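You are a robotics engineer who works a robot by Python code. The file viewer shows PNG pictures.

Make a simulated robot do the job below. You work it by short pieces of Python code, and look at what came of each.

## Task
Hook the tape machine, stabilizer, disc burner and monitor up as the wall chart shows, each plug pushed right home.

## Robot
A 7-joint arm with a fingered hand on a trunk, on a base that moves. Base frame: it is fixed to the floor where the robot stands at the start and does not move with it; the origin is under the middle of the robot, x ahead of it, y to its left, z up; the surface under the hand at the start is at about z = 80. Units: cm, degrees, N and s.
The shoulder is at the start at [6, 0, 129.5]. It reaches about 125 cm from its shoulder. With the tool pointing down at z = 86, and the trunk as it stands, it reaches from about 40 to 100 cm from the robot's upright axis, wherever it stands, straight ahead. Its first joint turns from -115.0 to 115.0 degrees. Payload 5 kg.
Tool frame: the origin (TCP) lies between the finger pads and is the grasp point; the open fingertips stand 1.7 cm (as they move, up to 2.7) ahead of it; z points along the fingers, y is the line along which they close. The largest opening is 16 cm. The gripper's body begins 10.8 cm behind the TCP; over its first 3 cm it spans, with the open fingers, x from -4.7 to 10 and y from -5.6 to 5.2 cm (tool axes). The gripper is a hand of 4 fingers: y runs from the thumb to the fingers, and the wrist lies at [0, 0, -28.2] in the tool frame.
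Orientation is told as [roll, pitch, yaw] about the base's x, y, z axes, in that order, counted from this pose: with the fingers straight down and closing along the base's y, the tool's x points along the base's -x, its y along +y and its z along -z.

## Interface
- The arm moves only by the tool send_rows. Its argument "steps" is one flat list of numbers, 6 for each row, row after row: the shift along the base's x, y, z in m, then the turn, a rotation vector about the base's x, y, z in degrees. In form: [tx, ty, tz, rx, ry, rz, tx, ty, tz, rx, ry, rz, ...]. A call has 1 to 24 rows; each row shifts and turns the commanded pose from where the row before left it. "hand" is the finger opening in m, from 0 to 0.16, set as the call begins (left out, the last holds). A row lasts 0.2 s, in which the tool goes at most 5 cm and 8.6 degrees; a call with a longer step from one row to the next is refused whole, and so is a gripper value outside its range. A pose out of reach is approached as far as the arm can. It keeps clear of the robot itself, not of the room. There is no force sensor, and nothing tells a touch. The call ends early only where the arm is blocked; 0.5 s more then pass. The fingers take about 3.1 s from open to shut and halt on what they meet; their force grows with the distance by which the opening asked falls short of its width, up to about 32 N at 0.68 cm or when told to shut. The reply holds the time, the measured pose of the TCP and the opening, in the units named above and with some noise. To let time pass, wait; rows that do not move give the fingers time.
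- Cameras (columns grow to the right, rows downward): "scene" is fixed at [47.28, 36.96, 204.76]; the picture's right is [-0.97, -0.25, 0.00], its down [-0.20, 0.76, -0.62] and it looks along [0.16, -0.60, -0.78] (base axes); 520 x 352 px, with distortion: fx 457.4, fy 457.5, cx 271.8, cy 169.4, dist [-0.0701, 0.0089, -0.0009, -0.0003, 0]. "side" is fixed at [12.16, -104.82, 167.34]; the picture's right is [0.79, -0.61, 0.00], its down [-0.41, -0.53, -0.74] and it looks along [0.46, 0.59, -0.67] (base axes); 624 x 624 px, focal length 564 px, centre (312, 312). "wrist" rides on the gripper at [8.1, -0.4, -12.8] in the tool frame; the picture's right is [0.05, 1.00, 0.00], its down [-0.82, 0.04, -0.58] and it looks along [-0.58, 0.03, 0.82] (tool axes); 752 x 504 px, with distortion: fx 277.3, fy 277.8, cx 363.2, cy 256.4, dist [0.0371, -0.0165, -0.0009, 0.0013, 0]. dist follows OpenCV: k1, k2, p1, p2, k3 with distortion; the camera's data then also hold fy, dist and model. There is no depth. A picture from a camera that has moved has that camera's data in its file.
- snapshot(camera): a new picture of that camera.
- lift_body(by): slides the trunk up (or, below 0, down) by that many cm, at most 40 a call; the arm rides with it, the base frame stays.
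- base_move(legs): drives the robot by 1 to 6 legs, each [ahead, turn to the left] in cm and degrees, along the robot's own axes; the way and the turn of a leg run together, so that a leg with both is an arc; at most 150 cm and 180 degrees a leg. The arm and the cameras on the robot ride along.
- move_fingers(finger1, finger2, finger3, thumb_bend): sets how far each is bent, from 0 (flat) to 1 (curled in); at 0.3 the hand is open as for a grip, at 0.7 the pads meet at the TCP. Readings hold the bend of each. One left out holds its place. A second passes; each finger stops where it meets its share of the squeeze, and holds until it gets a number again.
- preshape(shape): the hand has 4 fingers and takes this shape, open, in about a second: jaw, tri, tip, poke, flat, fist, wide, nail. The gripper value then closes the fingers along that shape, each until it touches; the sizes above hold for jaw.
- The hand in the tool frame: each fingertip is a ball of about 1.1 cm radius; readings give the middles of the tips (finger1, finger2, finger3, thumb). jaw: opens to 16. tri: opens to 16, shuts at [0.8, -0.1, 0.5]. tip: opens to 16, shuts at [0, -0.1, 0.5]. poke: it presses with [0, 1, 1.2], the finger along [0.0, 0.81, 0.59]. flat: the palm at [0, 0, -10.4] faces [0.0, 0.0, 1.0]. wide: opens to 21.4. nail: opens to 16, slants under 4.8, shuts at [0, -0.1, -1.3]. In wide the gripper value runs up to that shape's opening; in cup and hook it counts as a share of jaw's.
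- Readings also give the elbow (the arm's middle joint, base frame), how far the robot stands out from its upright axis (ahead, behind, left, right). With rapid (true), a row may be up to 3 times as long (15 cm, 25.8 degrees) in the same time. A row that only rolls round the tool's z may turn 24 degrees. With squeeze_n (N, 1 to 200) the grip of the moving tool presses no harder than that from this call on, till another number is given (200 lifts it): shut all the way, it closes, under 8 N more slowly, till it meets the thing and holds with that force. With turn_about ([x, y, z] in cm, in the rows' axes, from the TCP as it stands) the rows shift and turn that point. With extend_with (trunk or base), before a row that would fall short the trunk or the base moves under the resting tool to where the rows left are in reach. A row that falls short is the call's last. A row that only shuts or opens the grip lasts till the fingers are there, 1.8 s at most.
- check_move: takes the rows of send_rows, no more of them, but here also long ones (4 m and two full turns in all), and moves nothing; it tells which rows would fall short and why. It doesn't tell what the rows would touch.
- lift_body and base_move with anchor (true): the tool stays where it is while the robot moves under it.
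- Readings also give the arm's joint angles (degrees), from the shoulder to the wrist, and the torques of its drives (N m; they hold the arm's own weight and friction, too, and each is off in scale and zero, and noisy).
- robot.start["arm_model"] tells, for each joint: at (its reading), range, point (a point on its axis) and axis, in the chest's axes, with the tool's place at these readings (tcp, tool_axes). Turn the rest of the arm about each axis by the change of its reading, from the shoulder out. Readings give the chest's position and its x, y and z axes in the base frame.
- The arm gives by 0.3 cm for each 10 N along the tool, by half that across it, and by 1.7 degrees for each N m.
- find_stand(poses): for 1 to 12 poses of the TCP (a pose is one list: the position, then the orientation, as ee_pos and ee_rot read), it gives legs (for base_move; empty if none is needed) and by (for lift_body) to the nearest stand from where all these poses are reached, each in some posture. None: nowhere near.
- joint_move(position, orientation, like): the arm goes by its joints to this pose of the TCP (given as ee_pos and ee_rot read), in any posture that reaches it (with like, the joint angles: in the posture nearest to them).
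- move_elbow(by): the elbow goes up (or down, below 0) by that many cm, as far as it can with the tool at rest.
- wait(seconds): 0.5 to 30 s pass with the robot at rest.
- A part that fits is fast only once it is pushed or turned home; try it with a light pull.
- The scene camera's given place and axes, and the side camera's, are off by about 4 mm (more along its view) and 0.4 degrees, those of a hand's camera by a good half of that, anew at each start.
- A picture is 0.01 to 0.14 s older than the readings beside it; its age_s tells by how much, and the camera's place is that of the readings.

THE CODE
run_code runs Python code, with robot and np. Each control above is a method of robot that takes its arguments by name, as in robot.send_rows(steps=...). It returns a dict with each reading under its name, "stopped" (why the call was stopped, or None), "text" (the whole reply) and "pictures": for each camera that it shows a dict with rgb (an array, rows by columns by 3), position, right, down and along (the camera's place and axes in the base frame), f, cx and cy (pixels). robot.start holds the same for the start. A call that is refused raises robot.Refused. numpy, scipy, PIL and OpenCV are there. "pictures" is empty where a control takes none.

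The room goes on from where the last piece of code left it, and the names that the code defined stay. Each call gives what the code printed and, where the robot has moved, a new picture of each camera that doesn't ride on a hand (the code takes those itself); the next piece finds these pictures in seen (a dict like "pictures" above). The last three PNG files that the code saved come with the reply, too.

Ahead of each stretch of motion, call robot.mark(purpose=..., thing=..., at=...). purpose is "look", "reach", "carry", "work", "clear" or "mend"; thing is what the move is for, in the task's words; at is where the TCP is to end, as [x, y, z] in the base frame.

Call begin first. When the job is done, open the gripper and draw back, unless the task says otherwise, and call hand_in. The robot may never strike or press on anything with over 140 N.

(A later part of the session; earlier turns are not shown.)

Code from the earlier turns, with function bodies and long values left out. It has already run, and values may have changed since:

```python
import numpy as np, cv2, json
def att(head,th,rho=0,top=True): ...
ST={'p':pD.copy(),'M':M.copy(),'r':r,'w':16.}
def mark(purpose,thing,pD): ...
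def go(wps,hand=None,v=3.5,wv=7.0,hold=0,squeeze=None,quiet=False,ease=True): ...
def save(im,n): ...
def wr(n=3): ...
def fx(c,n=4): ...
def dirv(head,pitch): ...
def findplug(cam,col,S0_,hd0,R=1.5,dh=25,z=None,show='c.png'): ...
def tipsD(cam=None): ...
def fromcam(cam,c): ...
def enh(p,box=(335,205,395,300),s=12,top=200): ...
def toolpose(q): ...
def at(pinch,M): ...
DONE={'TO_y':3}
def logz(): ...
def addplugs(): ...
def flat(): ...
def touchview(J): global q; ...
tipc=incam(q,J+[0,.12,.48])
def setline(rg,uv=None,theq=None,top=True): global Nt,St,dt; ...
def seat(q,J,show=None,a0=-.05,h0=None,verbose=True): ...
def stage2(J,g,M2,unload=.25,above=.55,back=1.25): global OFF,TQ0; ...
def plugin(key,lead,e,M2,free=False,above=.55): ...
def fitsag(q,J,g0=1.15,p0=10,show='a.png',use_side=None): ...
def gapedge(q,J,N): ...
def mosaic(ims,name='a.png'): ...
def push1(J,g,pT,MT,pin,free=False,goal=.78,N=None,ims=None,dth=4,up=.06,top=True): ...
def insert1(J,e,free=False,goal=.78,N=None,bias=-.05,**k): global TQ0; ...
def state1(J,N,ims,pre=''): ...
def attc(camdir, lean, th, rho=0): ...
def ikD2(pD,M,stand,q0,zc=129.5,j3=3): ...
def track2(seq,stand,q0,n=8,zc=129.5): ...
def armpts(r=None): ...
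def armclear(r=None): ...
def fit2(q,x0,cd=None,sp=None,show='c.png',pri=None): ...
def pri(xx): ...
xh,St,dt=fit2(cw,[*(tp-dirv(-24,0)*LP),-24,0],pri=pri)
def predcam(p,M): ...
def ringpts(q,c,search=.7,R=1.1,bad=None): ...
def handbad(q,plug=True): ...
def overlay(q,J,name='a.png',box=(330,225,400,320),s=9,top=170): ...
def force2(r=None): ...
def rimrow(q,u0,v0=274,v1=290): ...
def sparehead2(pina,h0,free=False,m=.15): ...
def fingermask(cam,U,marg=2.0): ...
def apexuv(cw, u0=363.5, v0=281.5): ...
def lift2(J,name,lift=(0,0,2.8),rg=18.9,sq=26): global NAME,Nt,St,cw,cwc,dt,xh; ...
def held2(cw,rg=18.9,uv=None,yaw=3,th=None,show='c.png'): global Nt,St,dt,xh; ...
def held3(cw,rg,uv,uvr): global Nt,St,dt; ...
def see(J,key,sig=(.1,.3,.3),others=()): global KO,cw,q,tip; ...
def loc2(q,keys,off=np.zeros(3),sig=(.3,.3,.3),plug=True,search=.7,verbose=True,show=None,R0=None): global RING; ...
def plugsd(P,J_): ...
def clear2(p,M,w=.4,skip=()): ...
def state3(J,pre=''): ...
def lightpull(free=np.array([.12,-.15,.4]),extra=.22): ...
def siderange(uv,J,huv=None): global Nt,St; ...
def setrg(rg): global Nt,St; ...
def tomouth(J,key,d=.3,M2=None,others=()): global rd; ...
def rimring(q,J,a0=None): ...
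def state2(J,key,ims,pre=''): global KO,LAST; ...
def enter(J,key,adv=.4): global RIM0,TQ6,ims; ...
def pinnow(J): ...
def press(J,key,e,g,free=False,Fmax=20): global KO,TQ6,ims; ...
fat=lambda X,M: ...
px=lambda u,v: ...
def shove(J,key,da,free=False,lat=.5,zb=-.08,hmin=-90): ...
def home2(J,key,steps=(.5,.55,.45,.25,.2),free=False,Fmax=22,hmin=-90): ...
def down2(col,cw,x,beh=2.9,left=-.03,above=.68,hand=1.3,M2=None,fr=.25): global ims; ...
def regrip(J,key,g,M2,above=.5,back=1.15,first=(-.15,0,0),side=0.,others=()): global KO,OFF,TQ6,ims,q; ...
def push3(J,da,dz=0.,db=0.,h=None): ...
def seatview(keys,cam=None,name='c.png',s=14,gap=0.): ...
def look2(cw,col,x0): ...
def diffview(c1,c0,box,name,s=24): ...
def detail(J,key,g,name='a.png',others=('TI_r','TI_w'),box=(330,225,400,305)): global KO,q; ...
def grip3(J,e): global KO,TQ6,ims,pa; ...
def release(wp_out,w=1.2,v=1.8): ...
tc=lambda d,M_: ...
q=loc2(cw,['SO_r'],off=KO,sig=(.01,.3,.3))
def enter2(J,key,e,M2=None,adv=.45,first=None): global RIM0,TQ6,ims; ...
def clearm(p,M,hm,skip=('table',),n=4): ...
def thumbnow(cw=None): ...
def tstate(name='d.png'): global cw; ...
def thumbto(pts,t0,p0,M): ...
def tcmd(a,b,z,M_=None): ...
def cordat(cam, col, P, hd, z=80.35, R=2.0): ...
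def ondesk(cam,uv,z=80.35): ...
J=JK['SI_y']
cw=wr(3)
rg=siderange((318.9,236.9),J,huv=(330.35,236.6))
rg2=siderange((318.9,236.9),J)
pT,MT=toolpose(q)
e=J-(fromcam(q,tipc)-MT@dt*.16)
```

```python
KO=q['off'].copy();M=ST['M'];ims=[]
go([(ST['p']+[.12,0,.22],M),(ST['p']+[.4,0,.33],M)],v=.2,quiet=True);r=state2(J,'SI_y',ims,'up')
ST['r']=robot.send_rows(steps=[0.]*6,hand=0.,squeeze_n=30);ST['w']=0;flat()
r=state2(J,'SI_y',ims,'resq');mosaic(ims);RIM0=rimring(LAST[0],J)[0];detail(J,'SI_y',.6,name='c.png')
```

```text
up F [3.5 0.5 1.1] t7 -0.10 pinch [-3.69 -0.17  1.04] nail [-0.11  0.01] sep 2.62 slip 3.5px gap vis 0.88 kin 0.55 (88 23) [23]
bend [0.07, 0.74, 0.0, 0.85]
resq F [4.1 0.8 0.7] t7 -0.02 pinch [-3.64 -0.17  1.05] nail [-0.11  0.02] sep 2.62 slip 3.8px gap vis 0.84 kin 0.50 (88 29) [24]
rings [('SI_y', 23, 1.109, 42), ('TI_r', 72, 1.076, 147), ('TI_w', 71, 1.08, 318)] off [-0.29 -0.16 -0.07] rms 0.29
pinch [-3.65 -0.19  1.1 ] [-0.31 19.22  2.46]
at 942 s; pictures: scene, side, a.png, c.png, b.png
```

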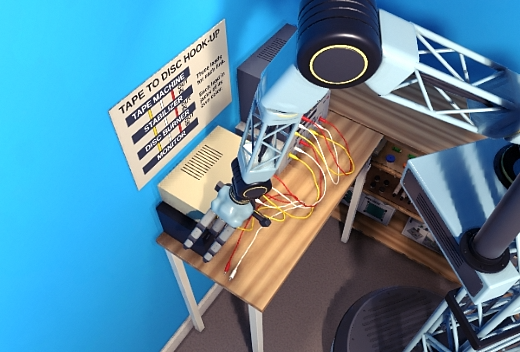

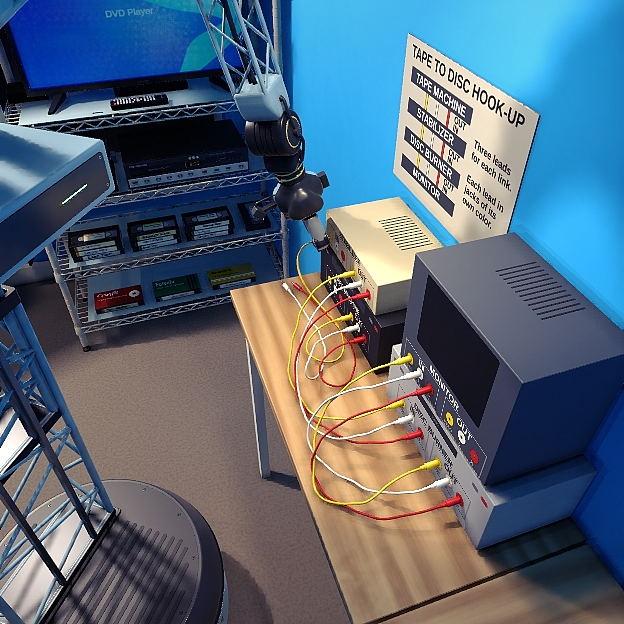

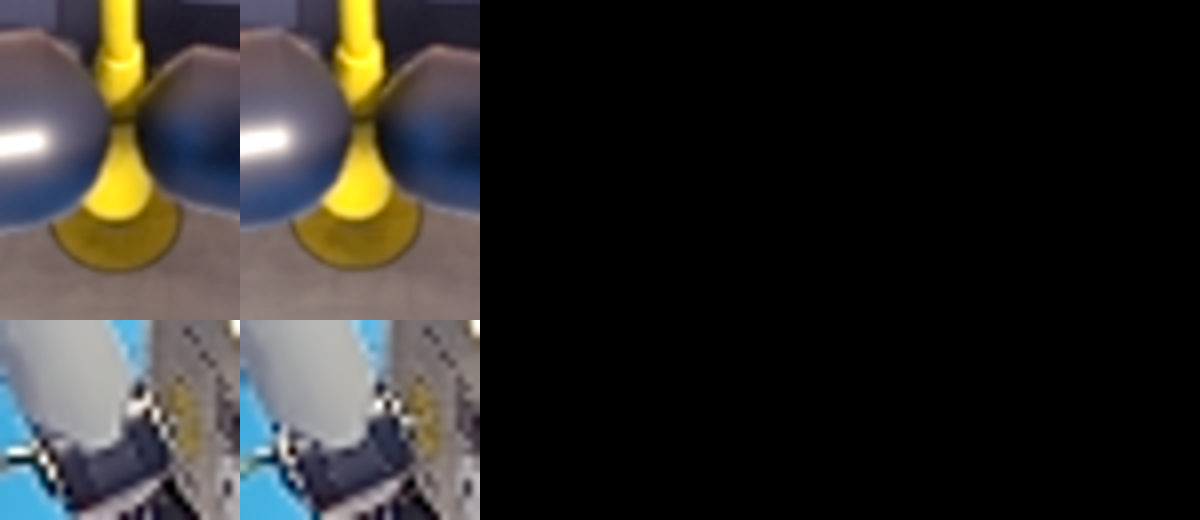

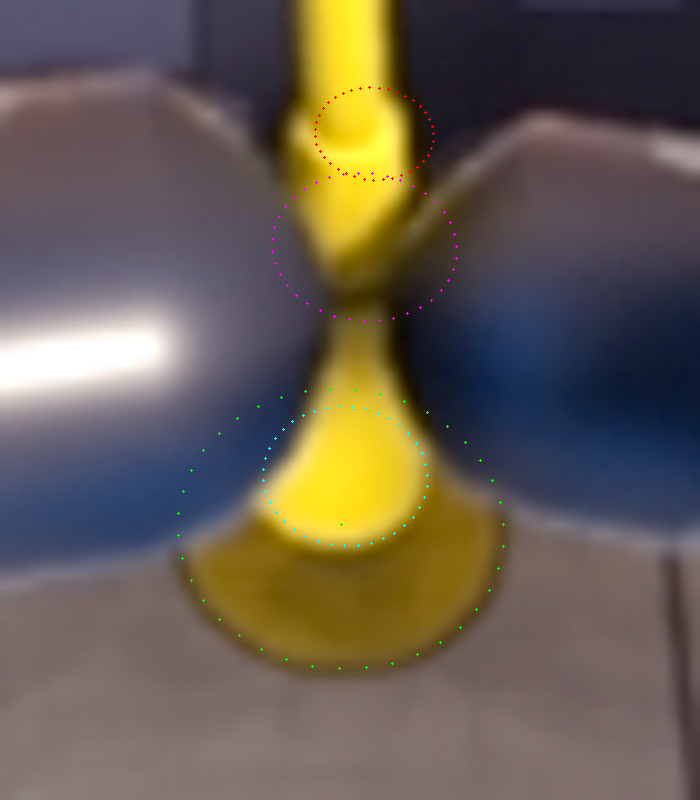

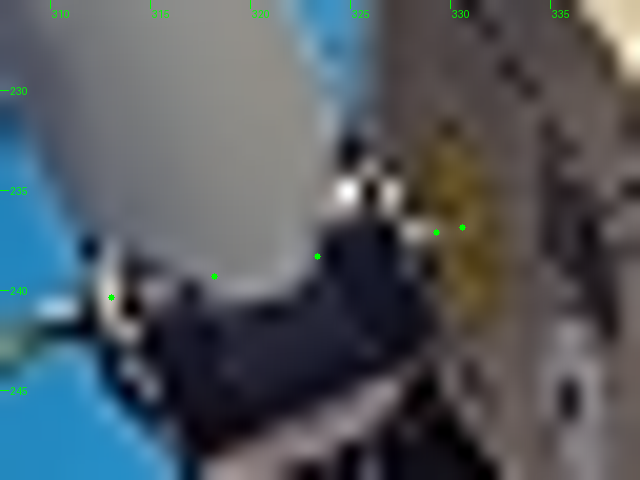

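```python
r=shove(J,'SI_y',.55,free=True,lat=1.0,zb=-.03)
if r[4][0]<19 and r[7]<2.2: r=shove(J,'SI_y',.4,free=True,zb=-.05)
```

```text
push 0.55 h0.0 F [11.1  2.1  1. ] t7 0.02 pinch [-3.41 -0.14  1.04] nail [-0.08  0.01] sep 2.62 slip -0.1px gap vis 0.54 kin 0.26 (78 21) [22]
push 0.40 h0.0 F [11.3  2.3 -0. ] t7 -0.13 pinch [-2.98 -0.09  1.11] nail [-0.03  0.08] sep 2.62 slip 0.3px gap vis -0.05 kin -0.16 (78 17) []
at 944 s; pictures: scene, side, a.png
```

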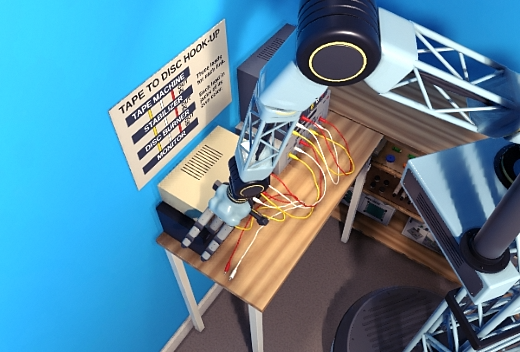

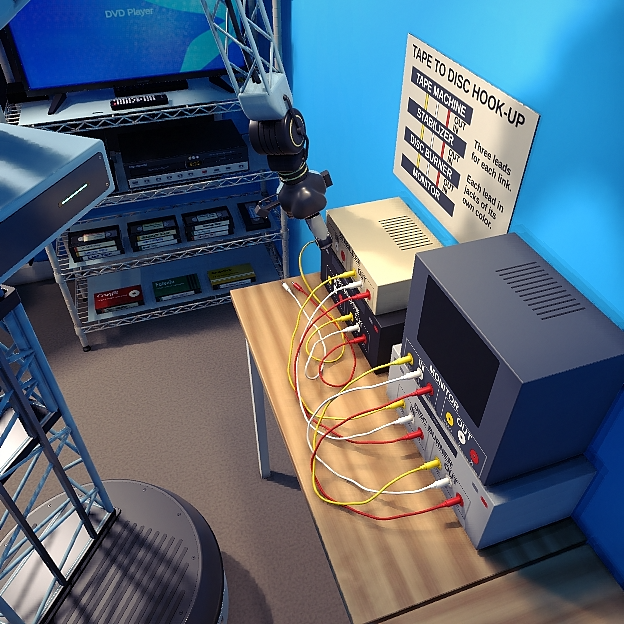

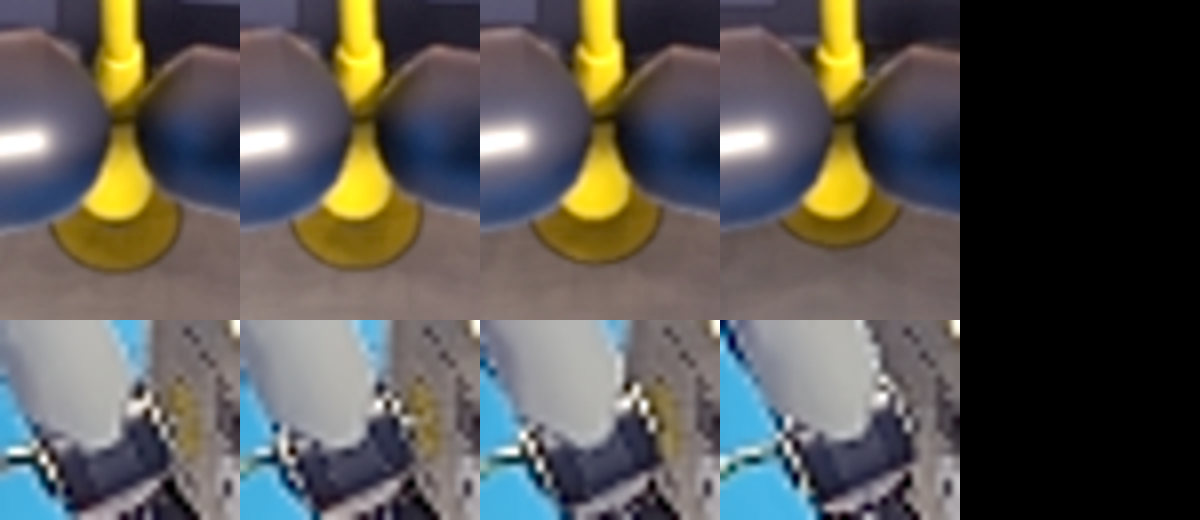

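```python
print(home2(J,'SI_y',steps=(.3,.2),free=True,Fmax=20))
```

```text
push 0.30 h0.0 F [18.2  1.4 -0.7] t7 -0.05 pinch [-2.97 -0.08  1.11] nail [-0.03  0.07] sep 2.62 slip 0.1px gap vis -0.31 kin -0.17 (74 18) []
push 0.20 h0.0 F [19.8  2.2 -3.7] t7 -0.02 pinch [-2.73 -0.16  1.22] nail [-0.11  0.18] sep 2.62 slip -6.5px gap vis -0.21 kin -0.42 (18 4) []
False
at 945 s; pictures: scene, side, a.png
```

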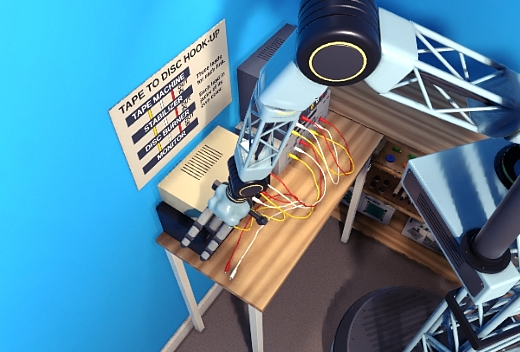

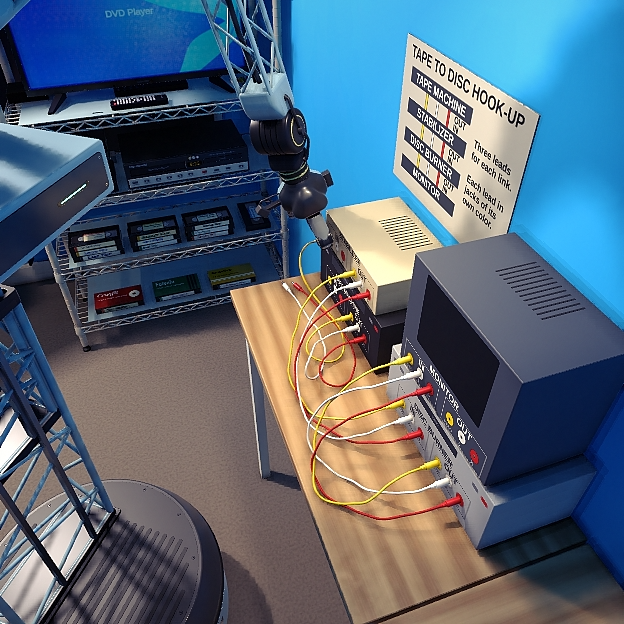

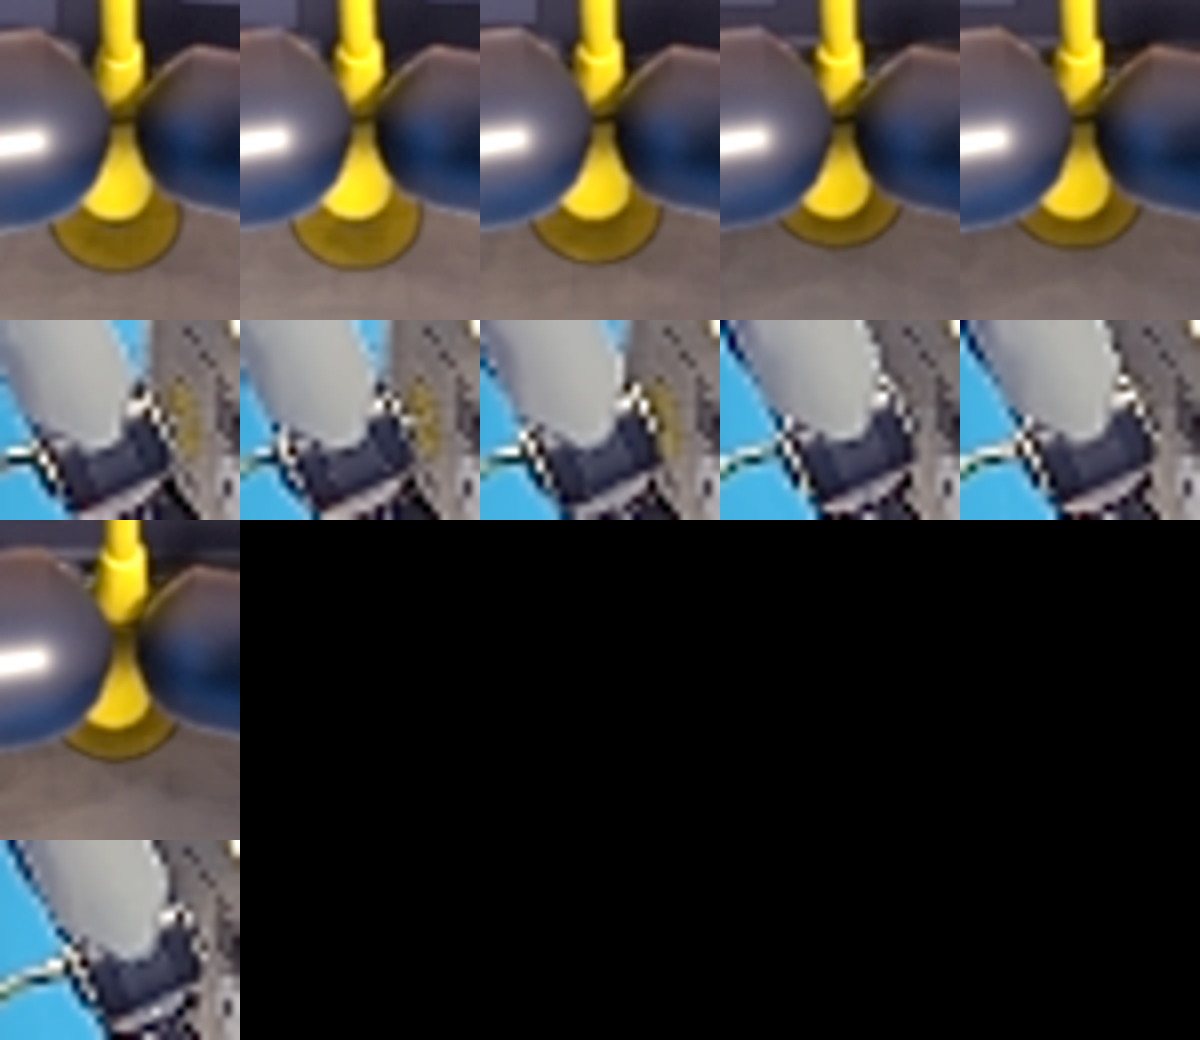

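```python
lightpull(np.array([.12,-.12,.5]),.22);ims=ims[-2:];r=state2(J,'SI_y',ims,'pull');mosaic(ims);KO=np.array([-.29,-.14,-.12]);detail(J,'SI_y',0.,name='c.png')
```

```text
pull F [ 1.7 -0.5 -1.3] t7 -0.06 pinch [-2.78 -0.17  1.11] nail [-0.11  0.07] sep 2.62 slip -6.7px gap vis -0.15 kin -0.36 (17 4) []
rings [('TI_r', 72, 1.077, 152), ('TI_w', 72, 1.084, 331)] off [-0.29 -0.03 -0.07] rms 0.30
pinch [-2.79 -0.1   1.14] [-0.39 19.1   2.38]
at 947 s; pictures: scene, side, a.png, c.png, b.png
```

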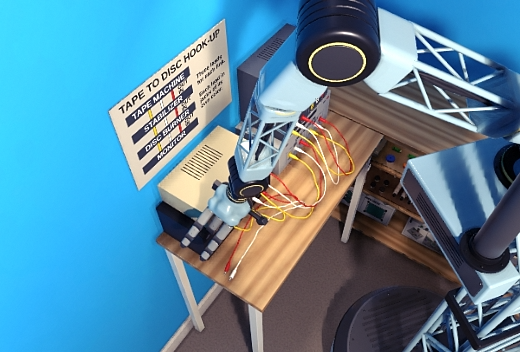

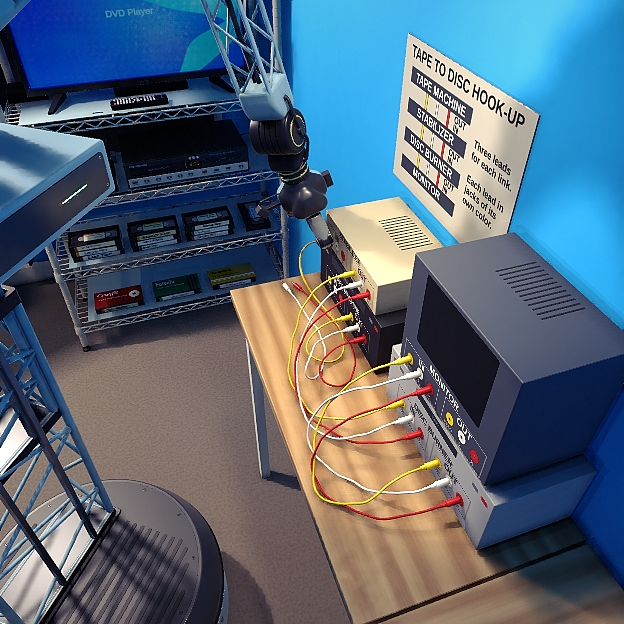

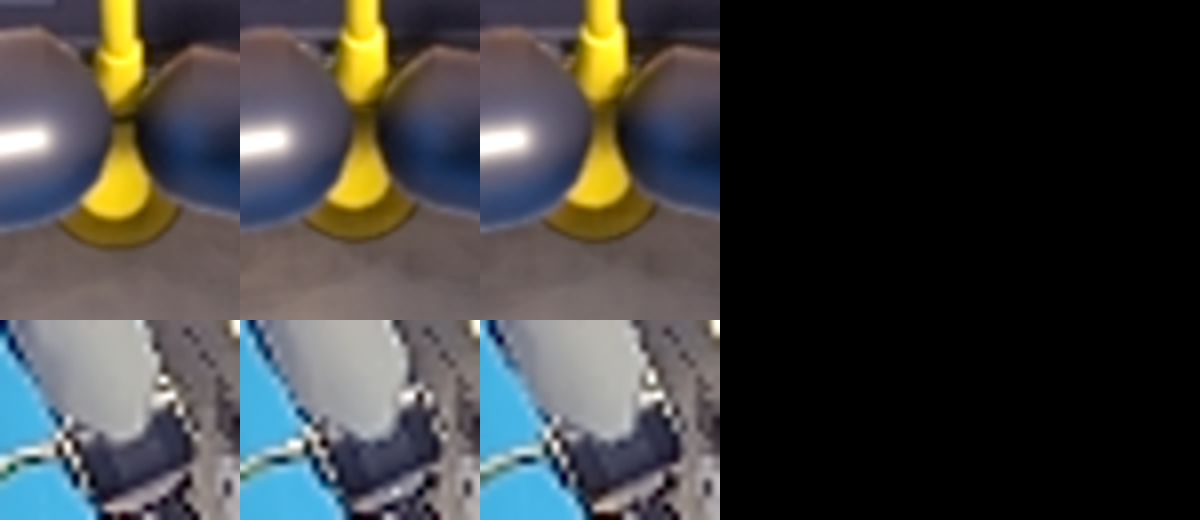

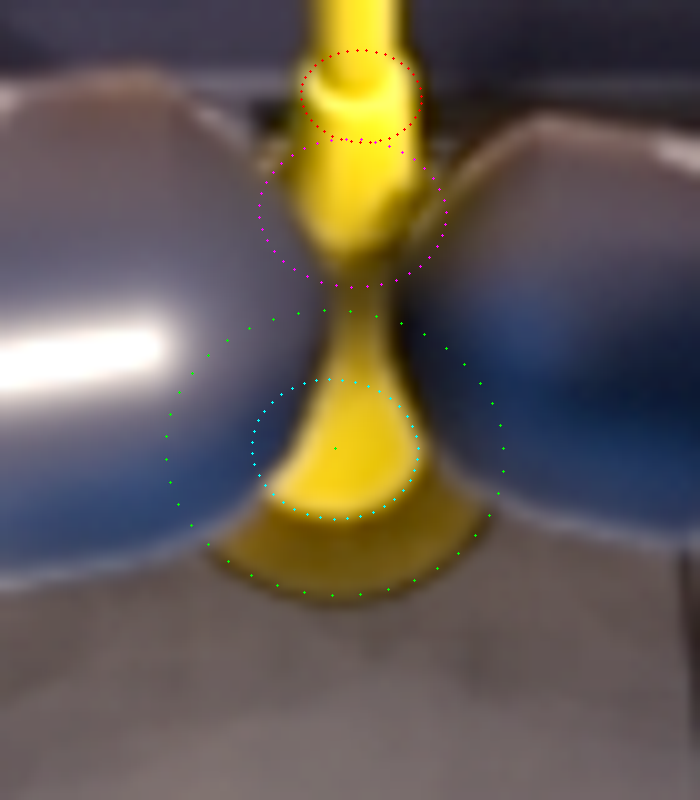

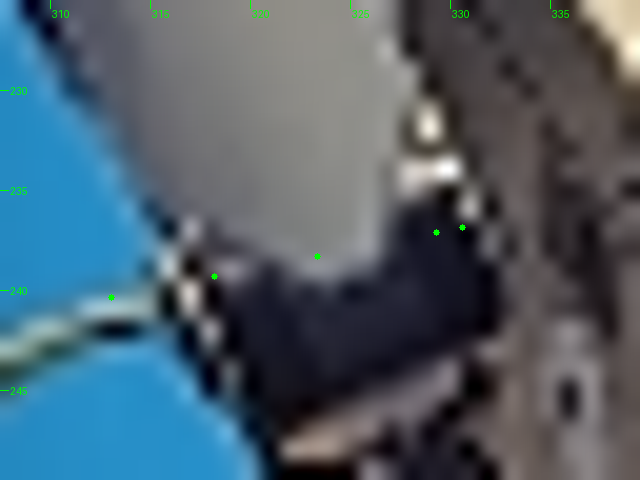

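```python
go([(ST['p']+[-.3,0,0],ST['M'])],v=.3,quiet=True);r=state2(J,'SI_y',ims,'pull');mosaic(ims);detail(J,'SI_y',0.,name='c.png')
cs=fx('scene',8);cd=fx('side',8);save(enh(cd,(260,225,390,400),6,240),'b.png')
```

```text
pull F [-7.3  0.2 -0.8] t7 0.07 pinch [-2.81 -0.22  1.1 ] nail [-0.16  0.07] sep 2.62 slip -4.7px gap vis -0.23 kin -0.34 (16 4) []
rings [('TI_r', 72, 1.078, 153), ('TI_w', 72, 1.082, 332)] off [-0.29 -0.03 -0.08] rms 0.27
pinch [-2.8  -0.11  1.15] [-0.38 19.2   2.44]
at 947 s; pictures: scene, side, a.png, c.png, b.png
```

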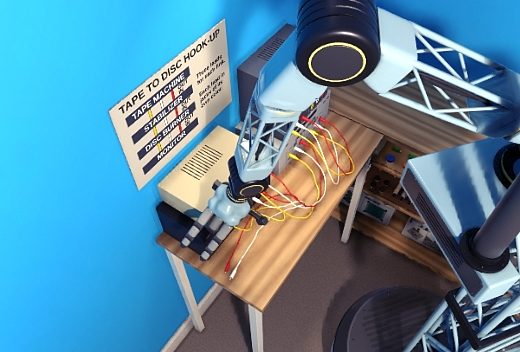

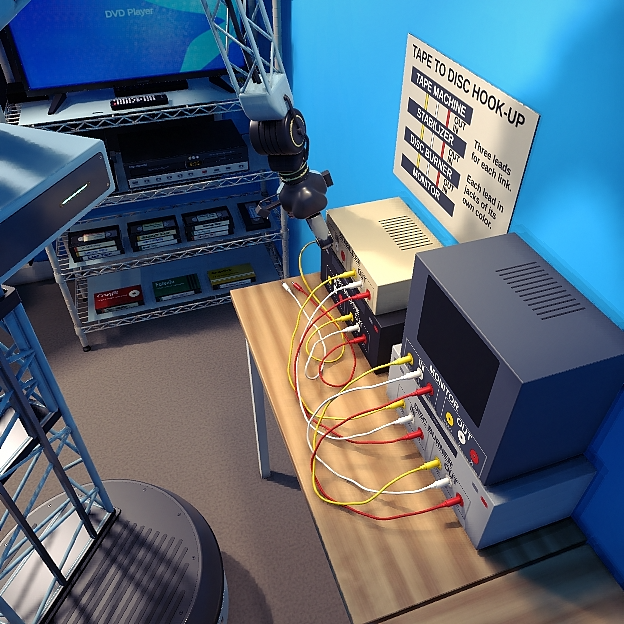

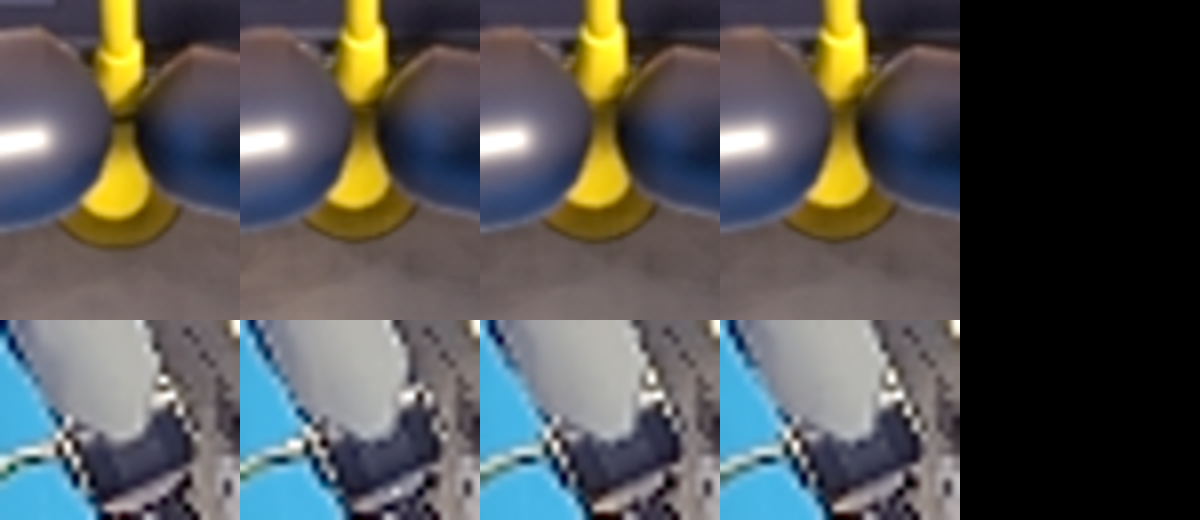

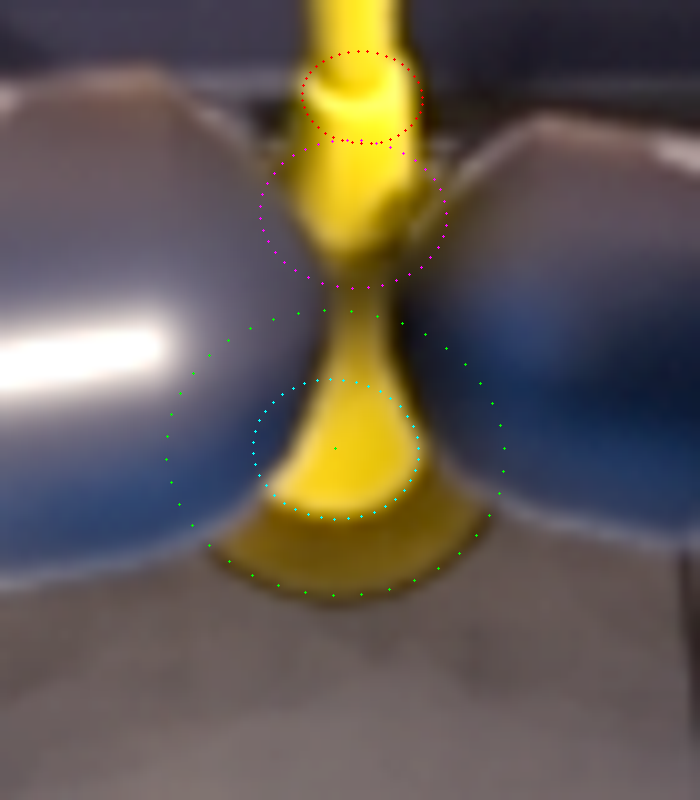

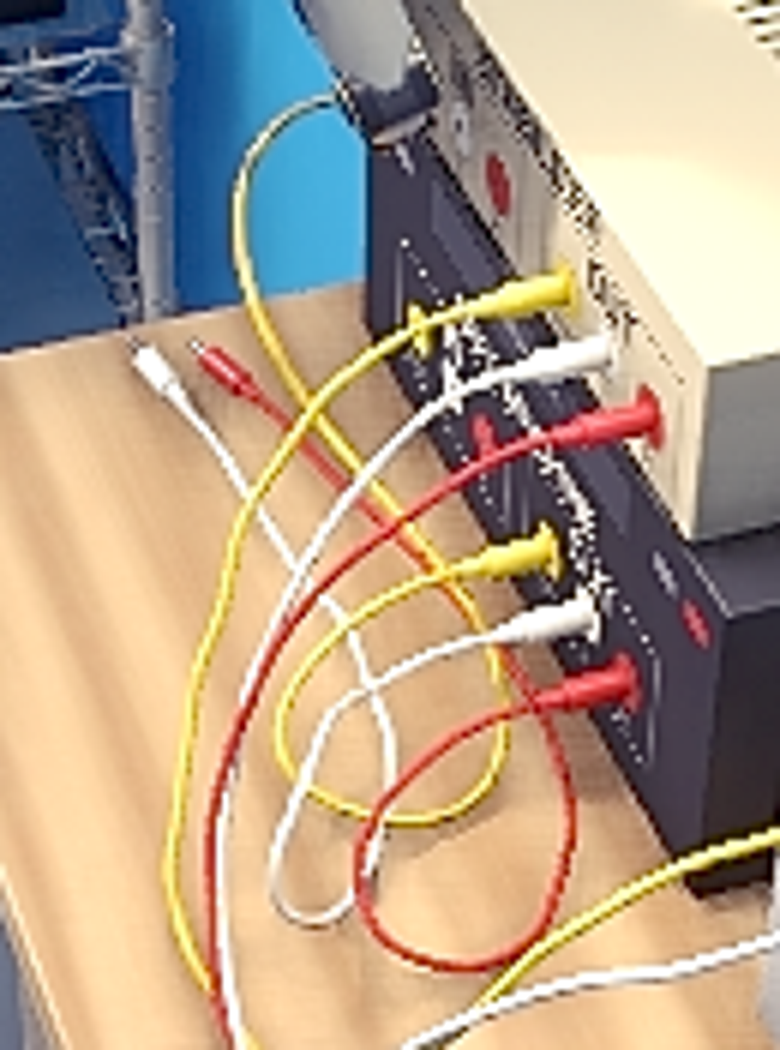

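```python
DONE['SI_y']=3;addplugs()
x2=findplug(cd,'w',(-9.5,38.2),100,show=None);x1=findplug(cd,'r',(-6.9,37.6),105,show=None)
TH=np.array([0,-6.3,.45]);Md=att(22,22,3,False);OFF=np.array([.1,-.12,.55])
p0=ST['p'].copy();M0=ST['M']
w1=[(p0+[-.9,0,2.6],M0),(p0+[-4,2.5,4],att(5,20,2,False))]
w2=[tcmd(-11,35.5,96,att(16,22,3,False)),tcmd(-9.3,34.8,87,Md),tcmd(-8.6,34.3,82.4,Md)]
release(w1,w=1.4)
mark('reach',"lead 2's white plug",w2[-1][0]);go(w2,hand=10.1,v=2.,wv=5.5,quiet=True);M=ST['M'];TQ6=np.array(ST['r']['joint torques'])[:6];t=tstate();armclear()
seatview(['SI_y','SO_y','TO_y'],name='a.png');x2=findplug(cw,'w',(-9.2,38.2),100)
```

```text
plug w [-9.53 37.47 80.61 99.38  0.  ] score 0.88 {'body': -0.21, 'rear': 0.19, 'apex': 1.29, 'rel': 0.24, 'pin': 0.2, 'front': 0.1}
plug r [ -7.01  36.51  80.61 107.91   0.  ] score 0.62 {'body': 0.02, 'rear': -0.02, 'apex': -0.35, 'rel': 0.45, 'pin': -0.54, 'front': 0.38}
thumb [-8.64 34.28 83.09] F [0. 0. 0.] tip [-0.01, -6.33, 0.38] err [ 0.21 -0.15  0.43]
elbow [-31.57  38.94 154.63] wrist [-20.26  34.76 109.7 ] j6 pt [-20.45  34.84 109.87] j5 pt [-25.84  39.77 140.34] {'mon': 38.2, 'stab': 12.5, 'wall': 37.6}
plug w [-9.38 38.11 80.61 98.6   0.  ] score 0.59 {'body': 0.12, 'rear': 0.9, 'apex': -0.24, 'rel': 0.27, 'pin': -0.67, 'front': 0.32}
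at 953 s; pictures: scene, side, d.png, a.png, c.png
```

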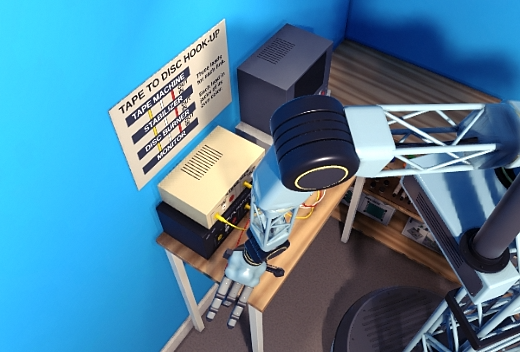

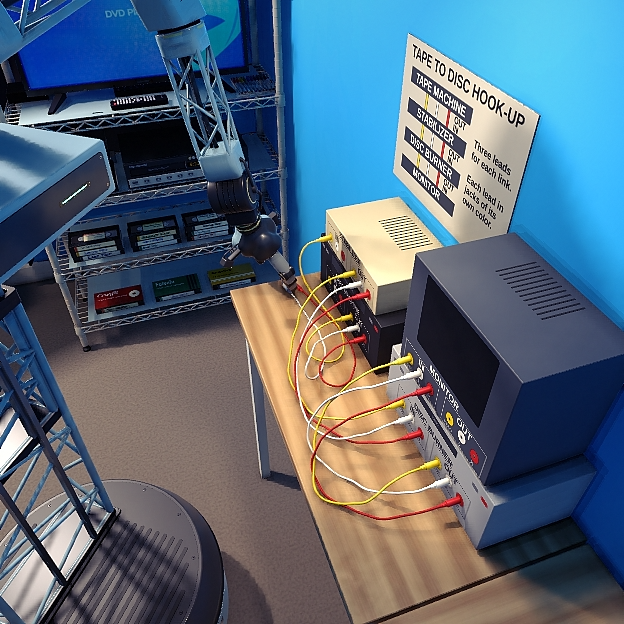

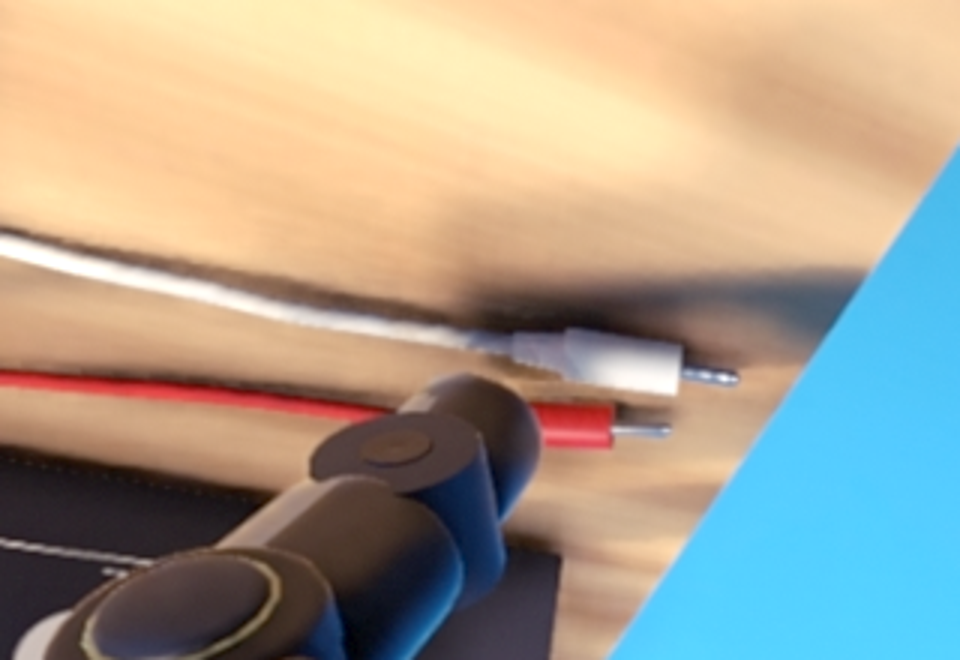

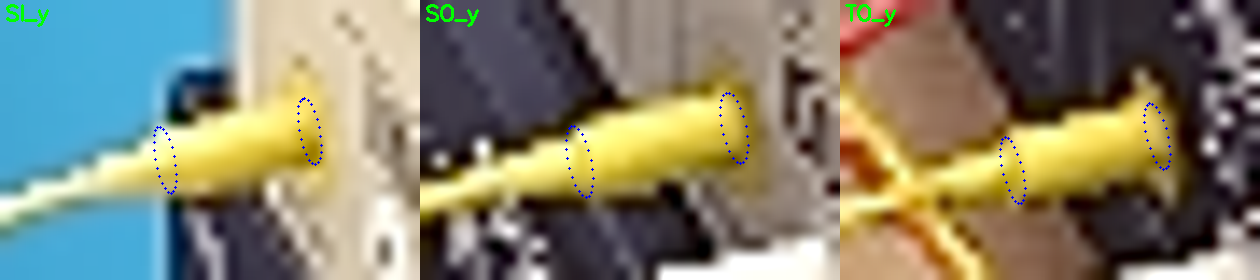

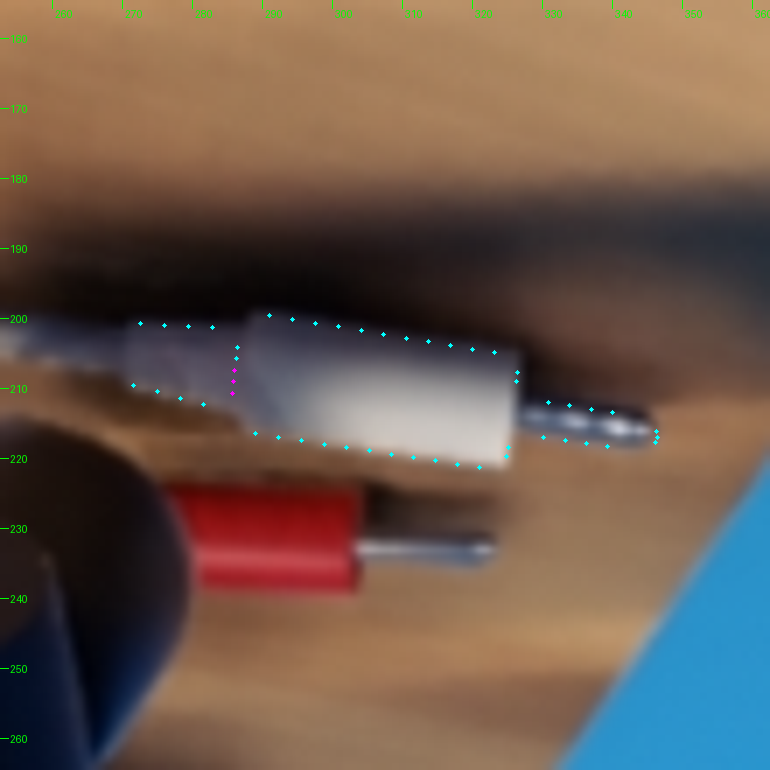

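```python
def dragout(x,tgt,name,off=.28):
    global TQ6,t
    u=dirv(x[3],0);n=np.array([u[1],-u[0],0]);T=x[:3]-u*3.85+n*off;t=tipsD(cw)[3];M=ST['M']
    c=ST['p']+M@TH;d=np.r_[T[:2]-t[:2],80.97-c[2]];p0=ST['p'].copy();p1=p0+d;D=np.r_[np.array(tgt)-T[:2],0];print(d,D)
    mark('work',name,p1+D);TQ6=np.array(ST['r']['joint torques'])[:6]
    go([(p0+d*[1,1,.4],M),(p1,M)],v=.5,quiet=True);t=tstate('a.png')
    go([(p1+D*.3+[0,0,-.02],M),(p1+D+[0,0,-.02],M)],v=1.,quiet=True);t=tstate()
dragout(x2,(-15.5,33.3),"lead 2's white plug: slide it out from the panel")
```

```text
[ 0.12  0.06 -1.43] [-6.97 -1.04  0.  ]
thumb [-8.55 34.41 81.74] F [-0.2 -0.1 -1.2] tip [-0.01, -6.33, 0.38] err [ 0.07 -0.23  0.54]
thumb [-15.17  33.09  81.58] F [-3.1 -1.9 -3.4] tip [-0.01, -6.33, 0.38] err [ 0.28 -0.2   0.59]
at 958 s; pictures: scene, side, a.png, d.png
```

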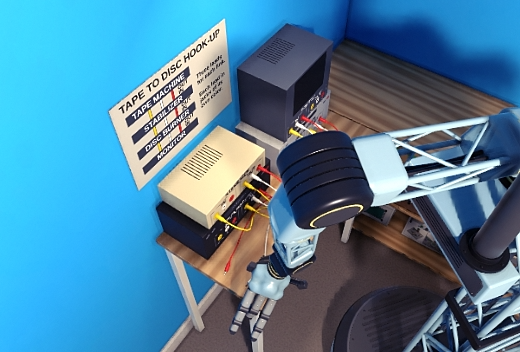

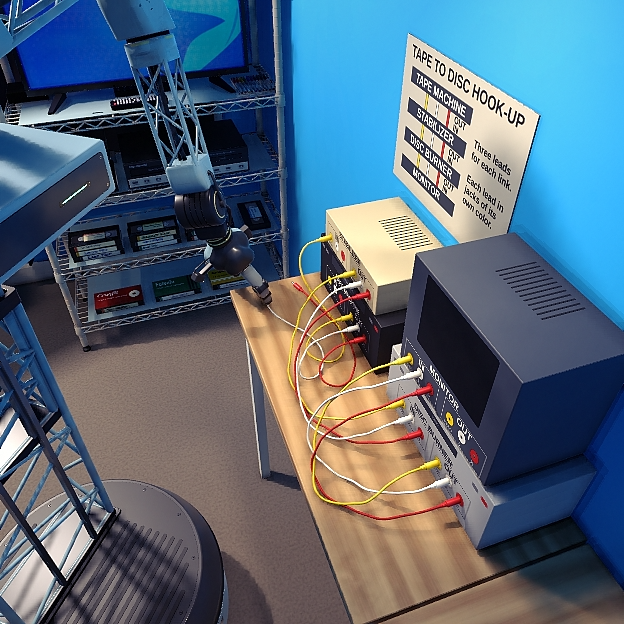

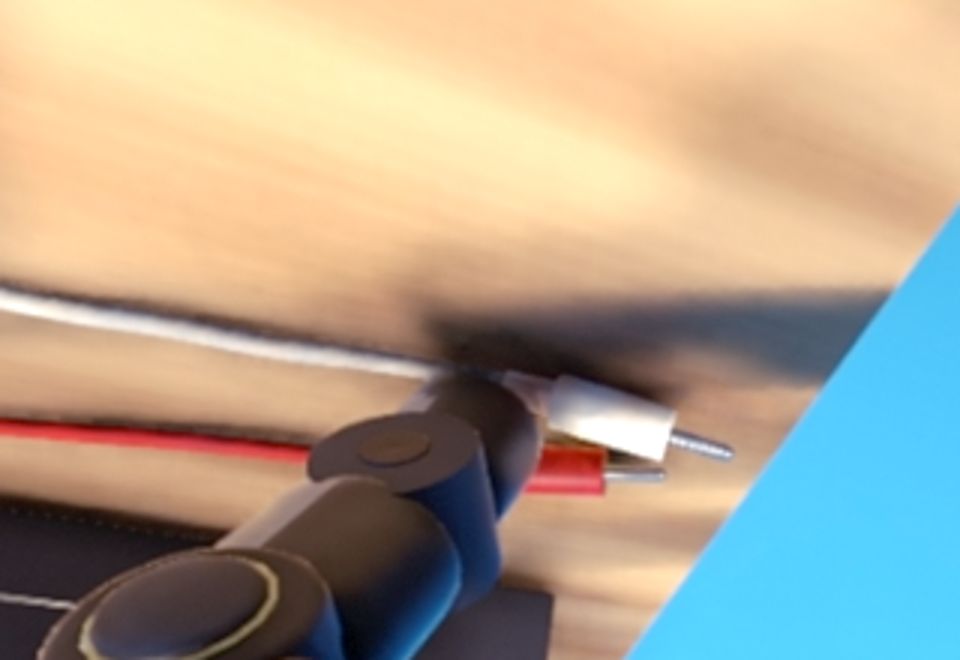

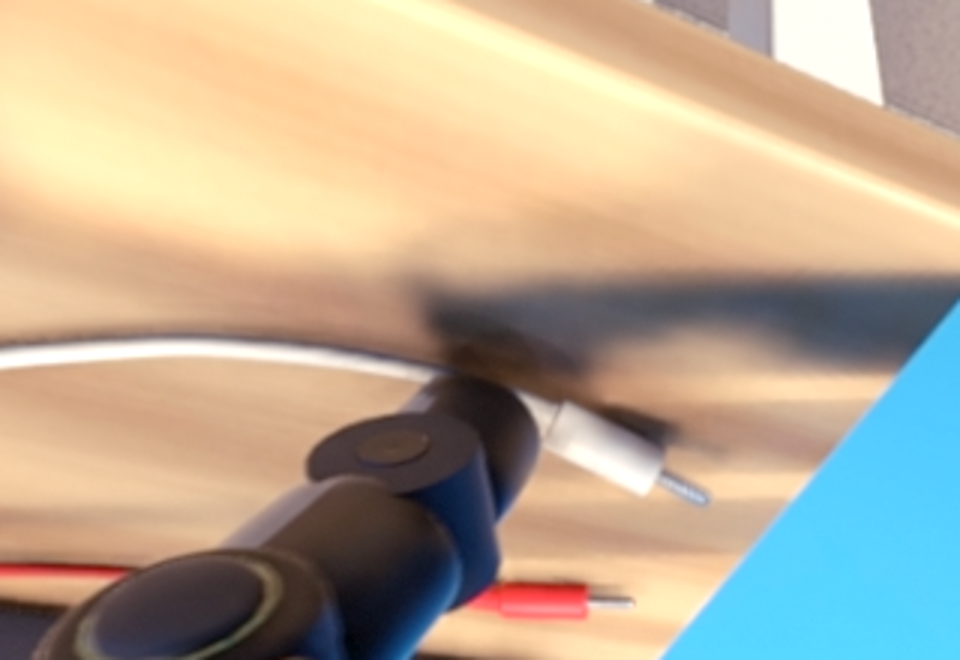

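```python
OFF=np.array([.2,-.12,.5])
w=[(ST['p']+[0,0,2.0],ST['M']),at(np.array([-16.5,36.3,85.5]),att(60,22,1,False)),at(np.array([-15.5,34.3,84.2]),att(88,22,0,False))]
mark('reach',"lead 2's white plug",w[-1][0]+[0,0,-2.7]);go(w,hand=1.35,v=1.8,wv=6,quiet=True);logz()
cw=wr(3);x=findplug(cw,'w',(-15.2,37),92,R=2.2,dh=30,show=None);x=look2(cw,'w',x);save(enh(cw,(200,60,530,330),3,200),'d.png')
cs=fx('scene',8);cd=fx('side',8);save(enh(cd,(240,225,390,400),5,240),'b.png')
```

```text
err [ 0.12 -0.18  0.58] rot [ 0.11  0.18 -0.22] tq [-44.87  -0.33   0.33  -0.74] z f/t 84.27 84.44 tips [ 0.    1.78 -1.23] [ 0.01 -1.93 -1.44] w 1.37
plug w [-15.98  37.16  80.61 111.12   0.  ] score 0.88 {'body': -0.18, 'rear': 0.1, 'apex': -0.24, 'rel': -0.11, 'pin': -0.21, 'front': 0.59}
plug w [-15.98  37.16  80.61 111.12   0.  ] score 0.88 {'body': -0.18, 'rear': 0.1, 'apex': -0.24, 'rel': -0.11, 'pin': -0.21, 'front': 0.59}
   [-15.98  37.16  80.61 111.18   0.  ] 932
   [-15.98  37.15  80.61 111.12   0.  ] 928
   [-15.67  36.37  80.61 111.27   0.  ] 415
   [-15.98  37.17  80.61 111.02   0.  ] 931
[-15.98  37.16  80.61 111.17   0.  ] {'body': -0.16, 'rear': 0.12, 'apex': -0.22, 'rel': -0.11, 'pin': -0.15, 'front': 0.52} rel [2.79 0.75 3.73]
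at 961 s; pictures: scene, side, c.png, d.png, b.png
```

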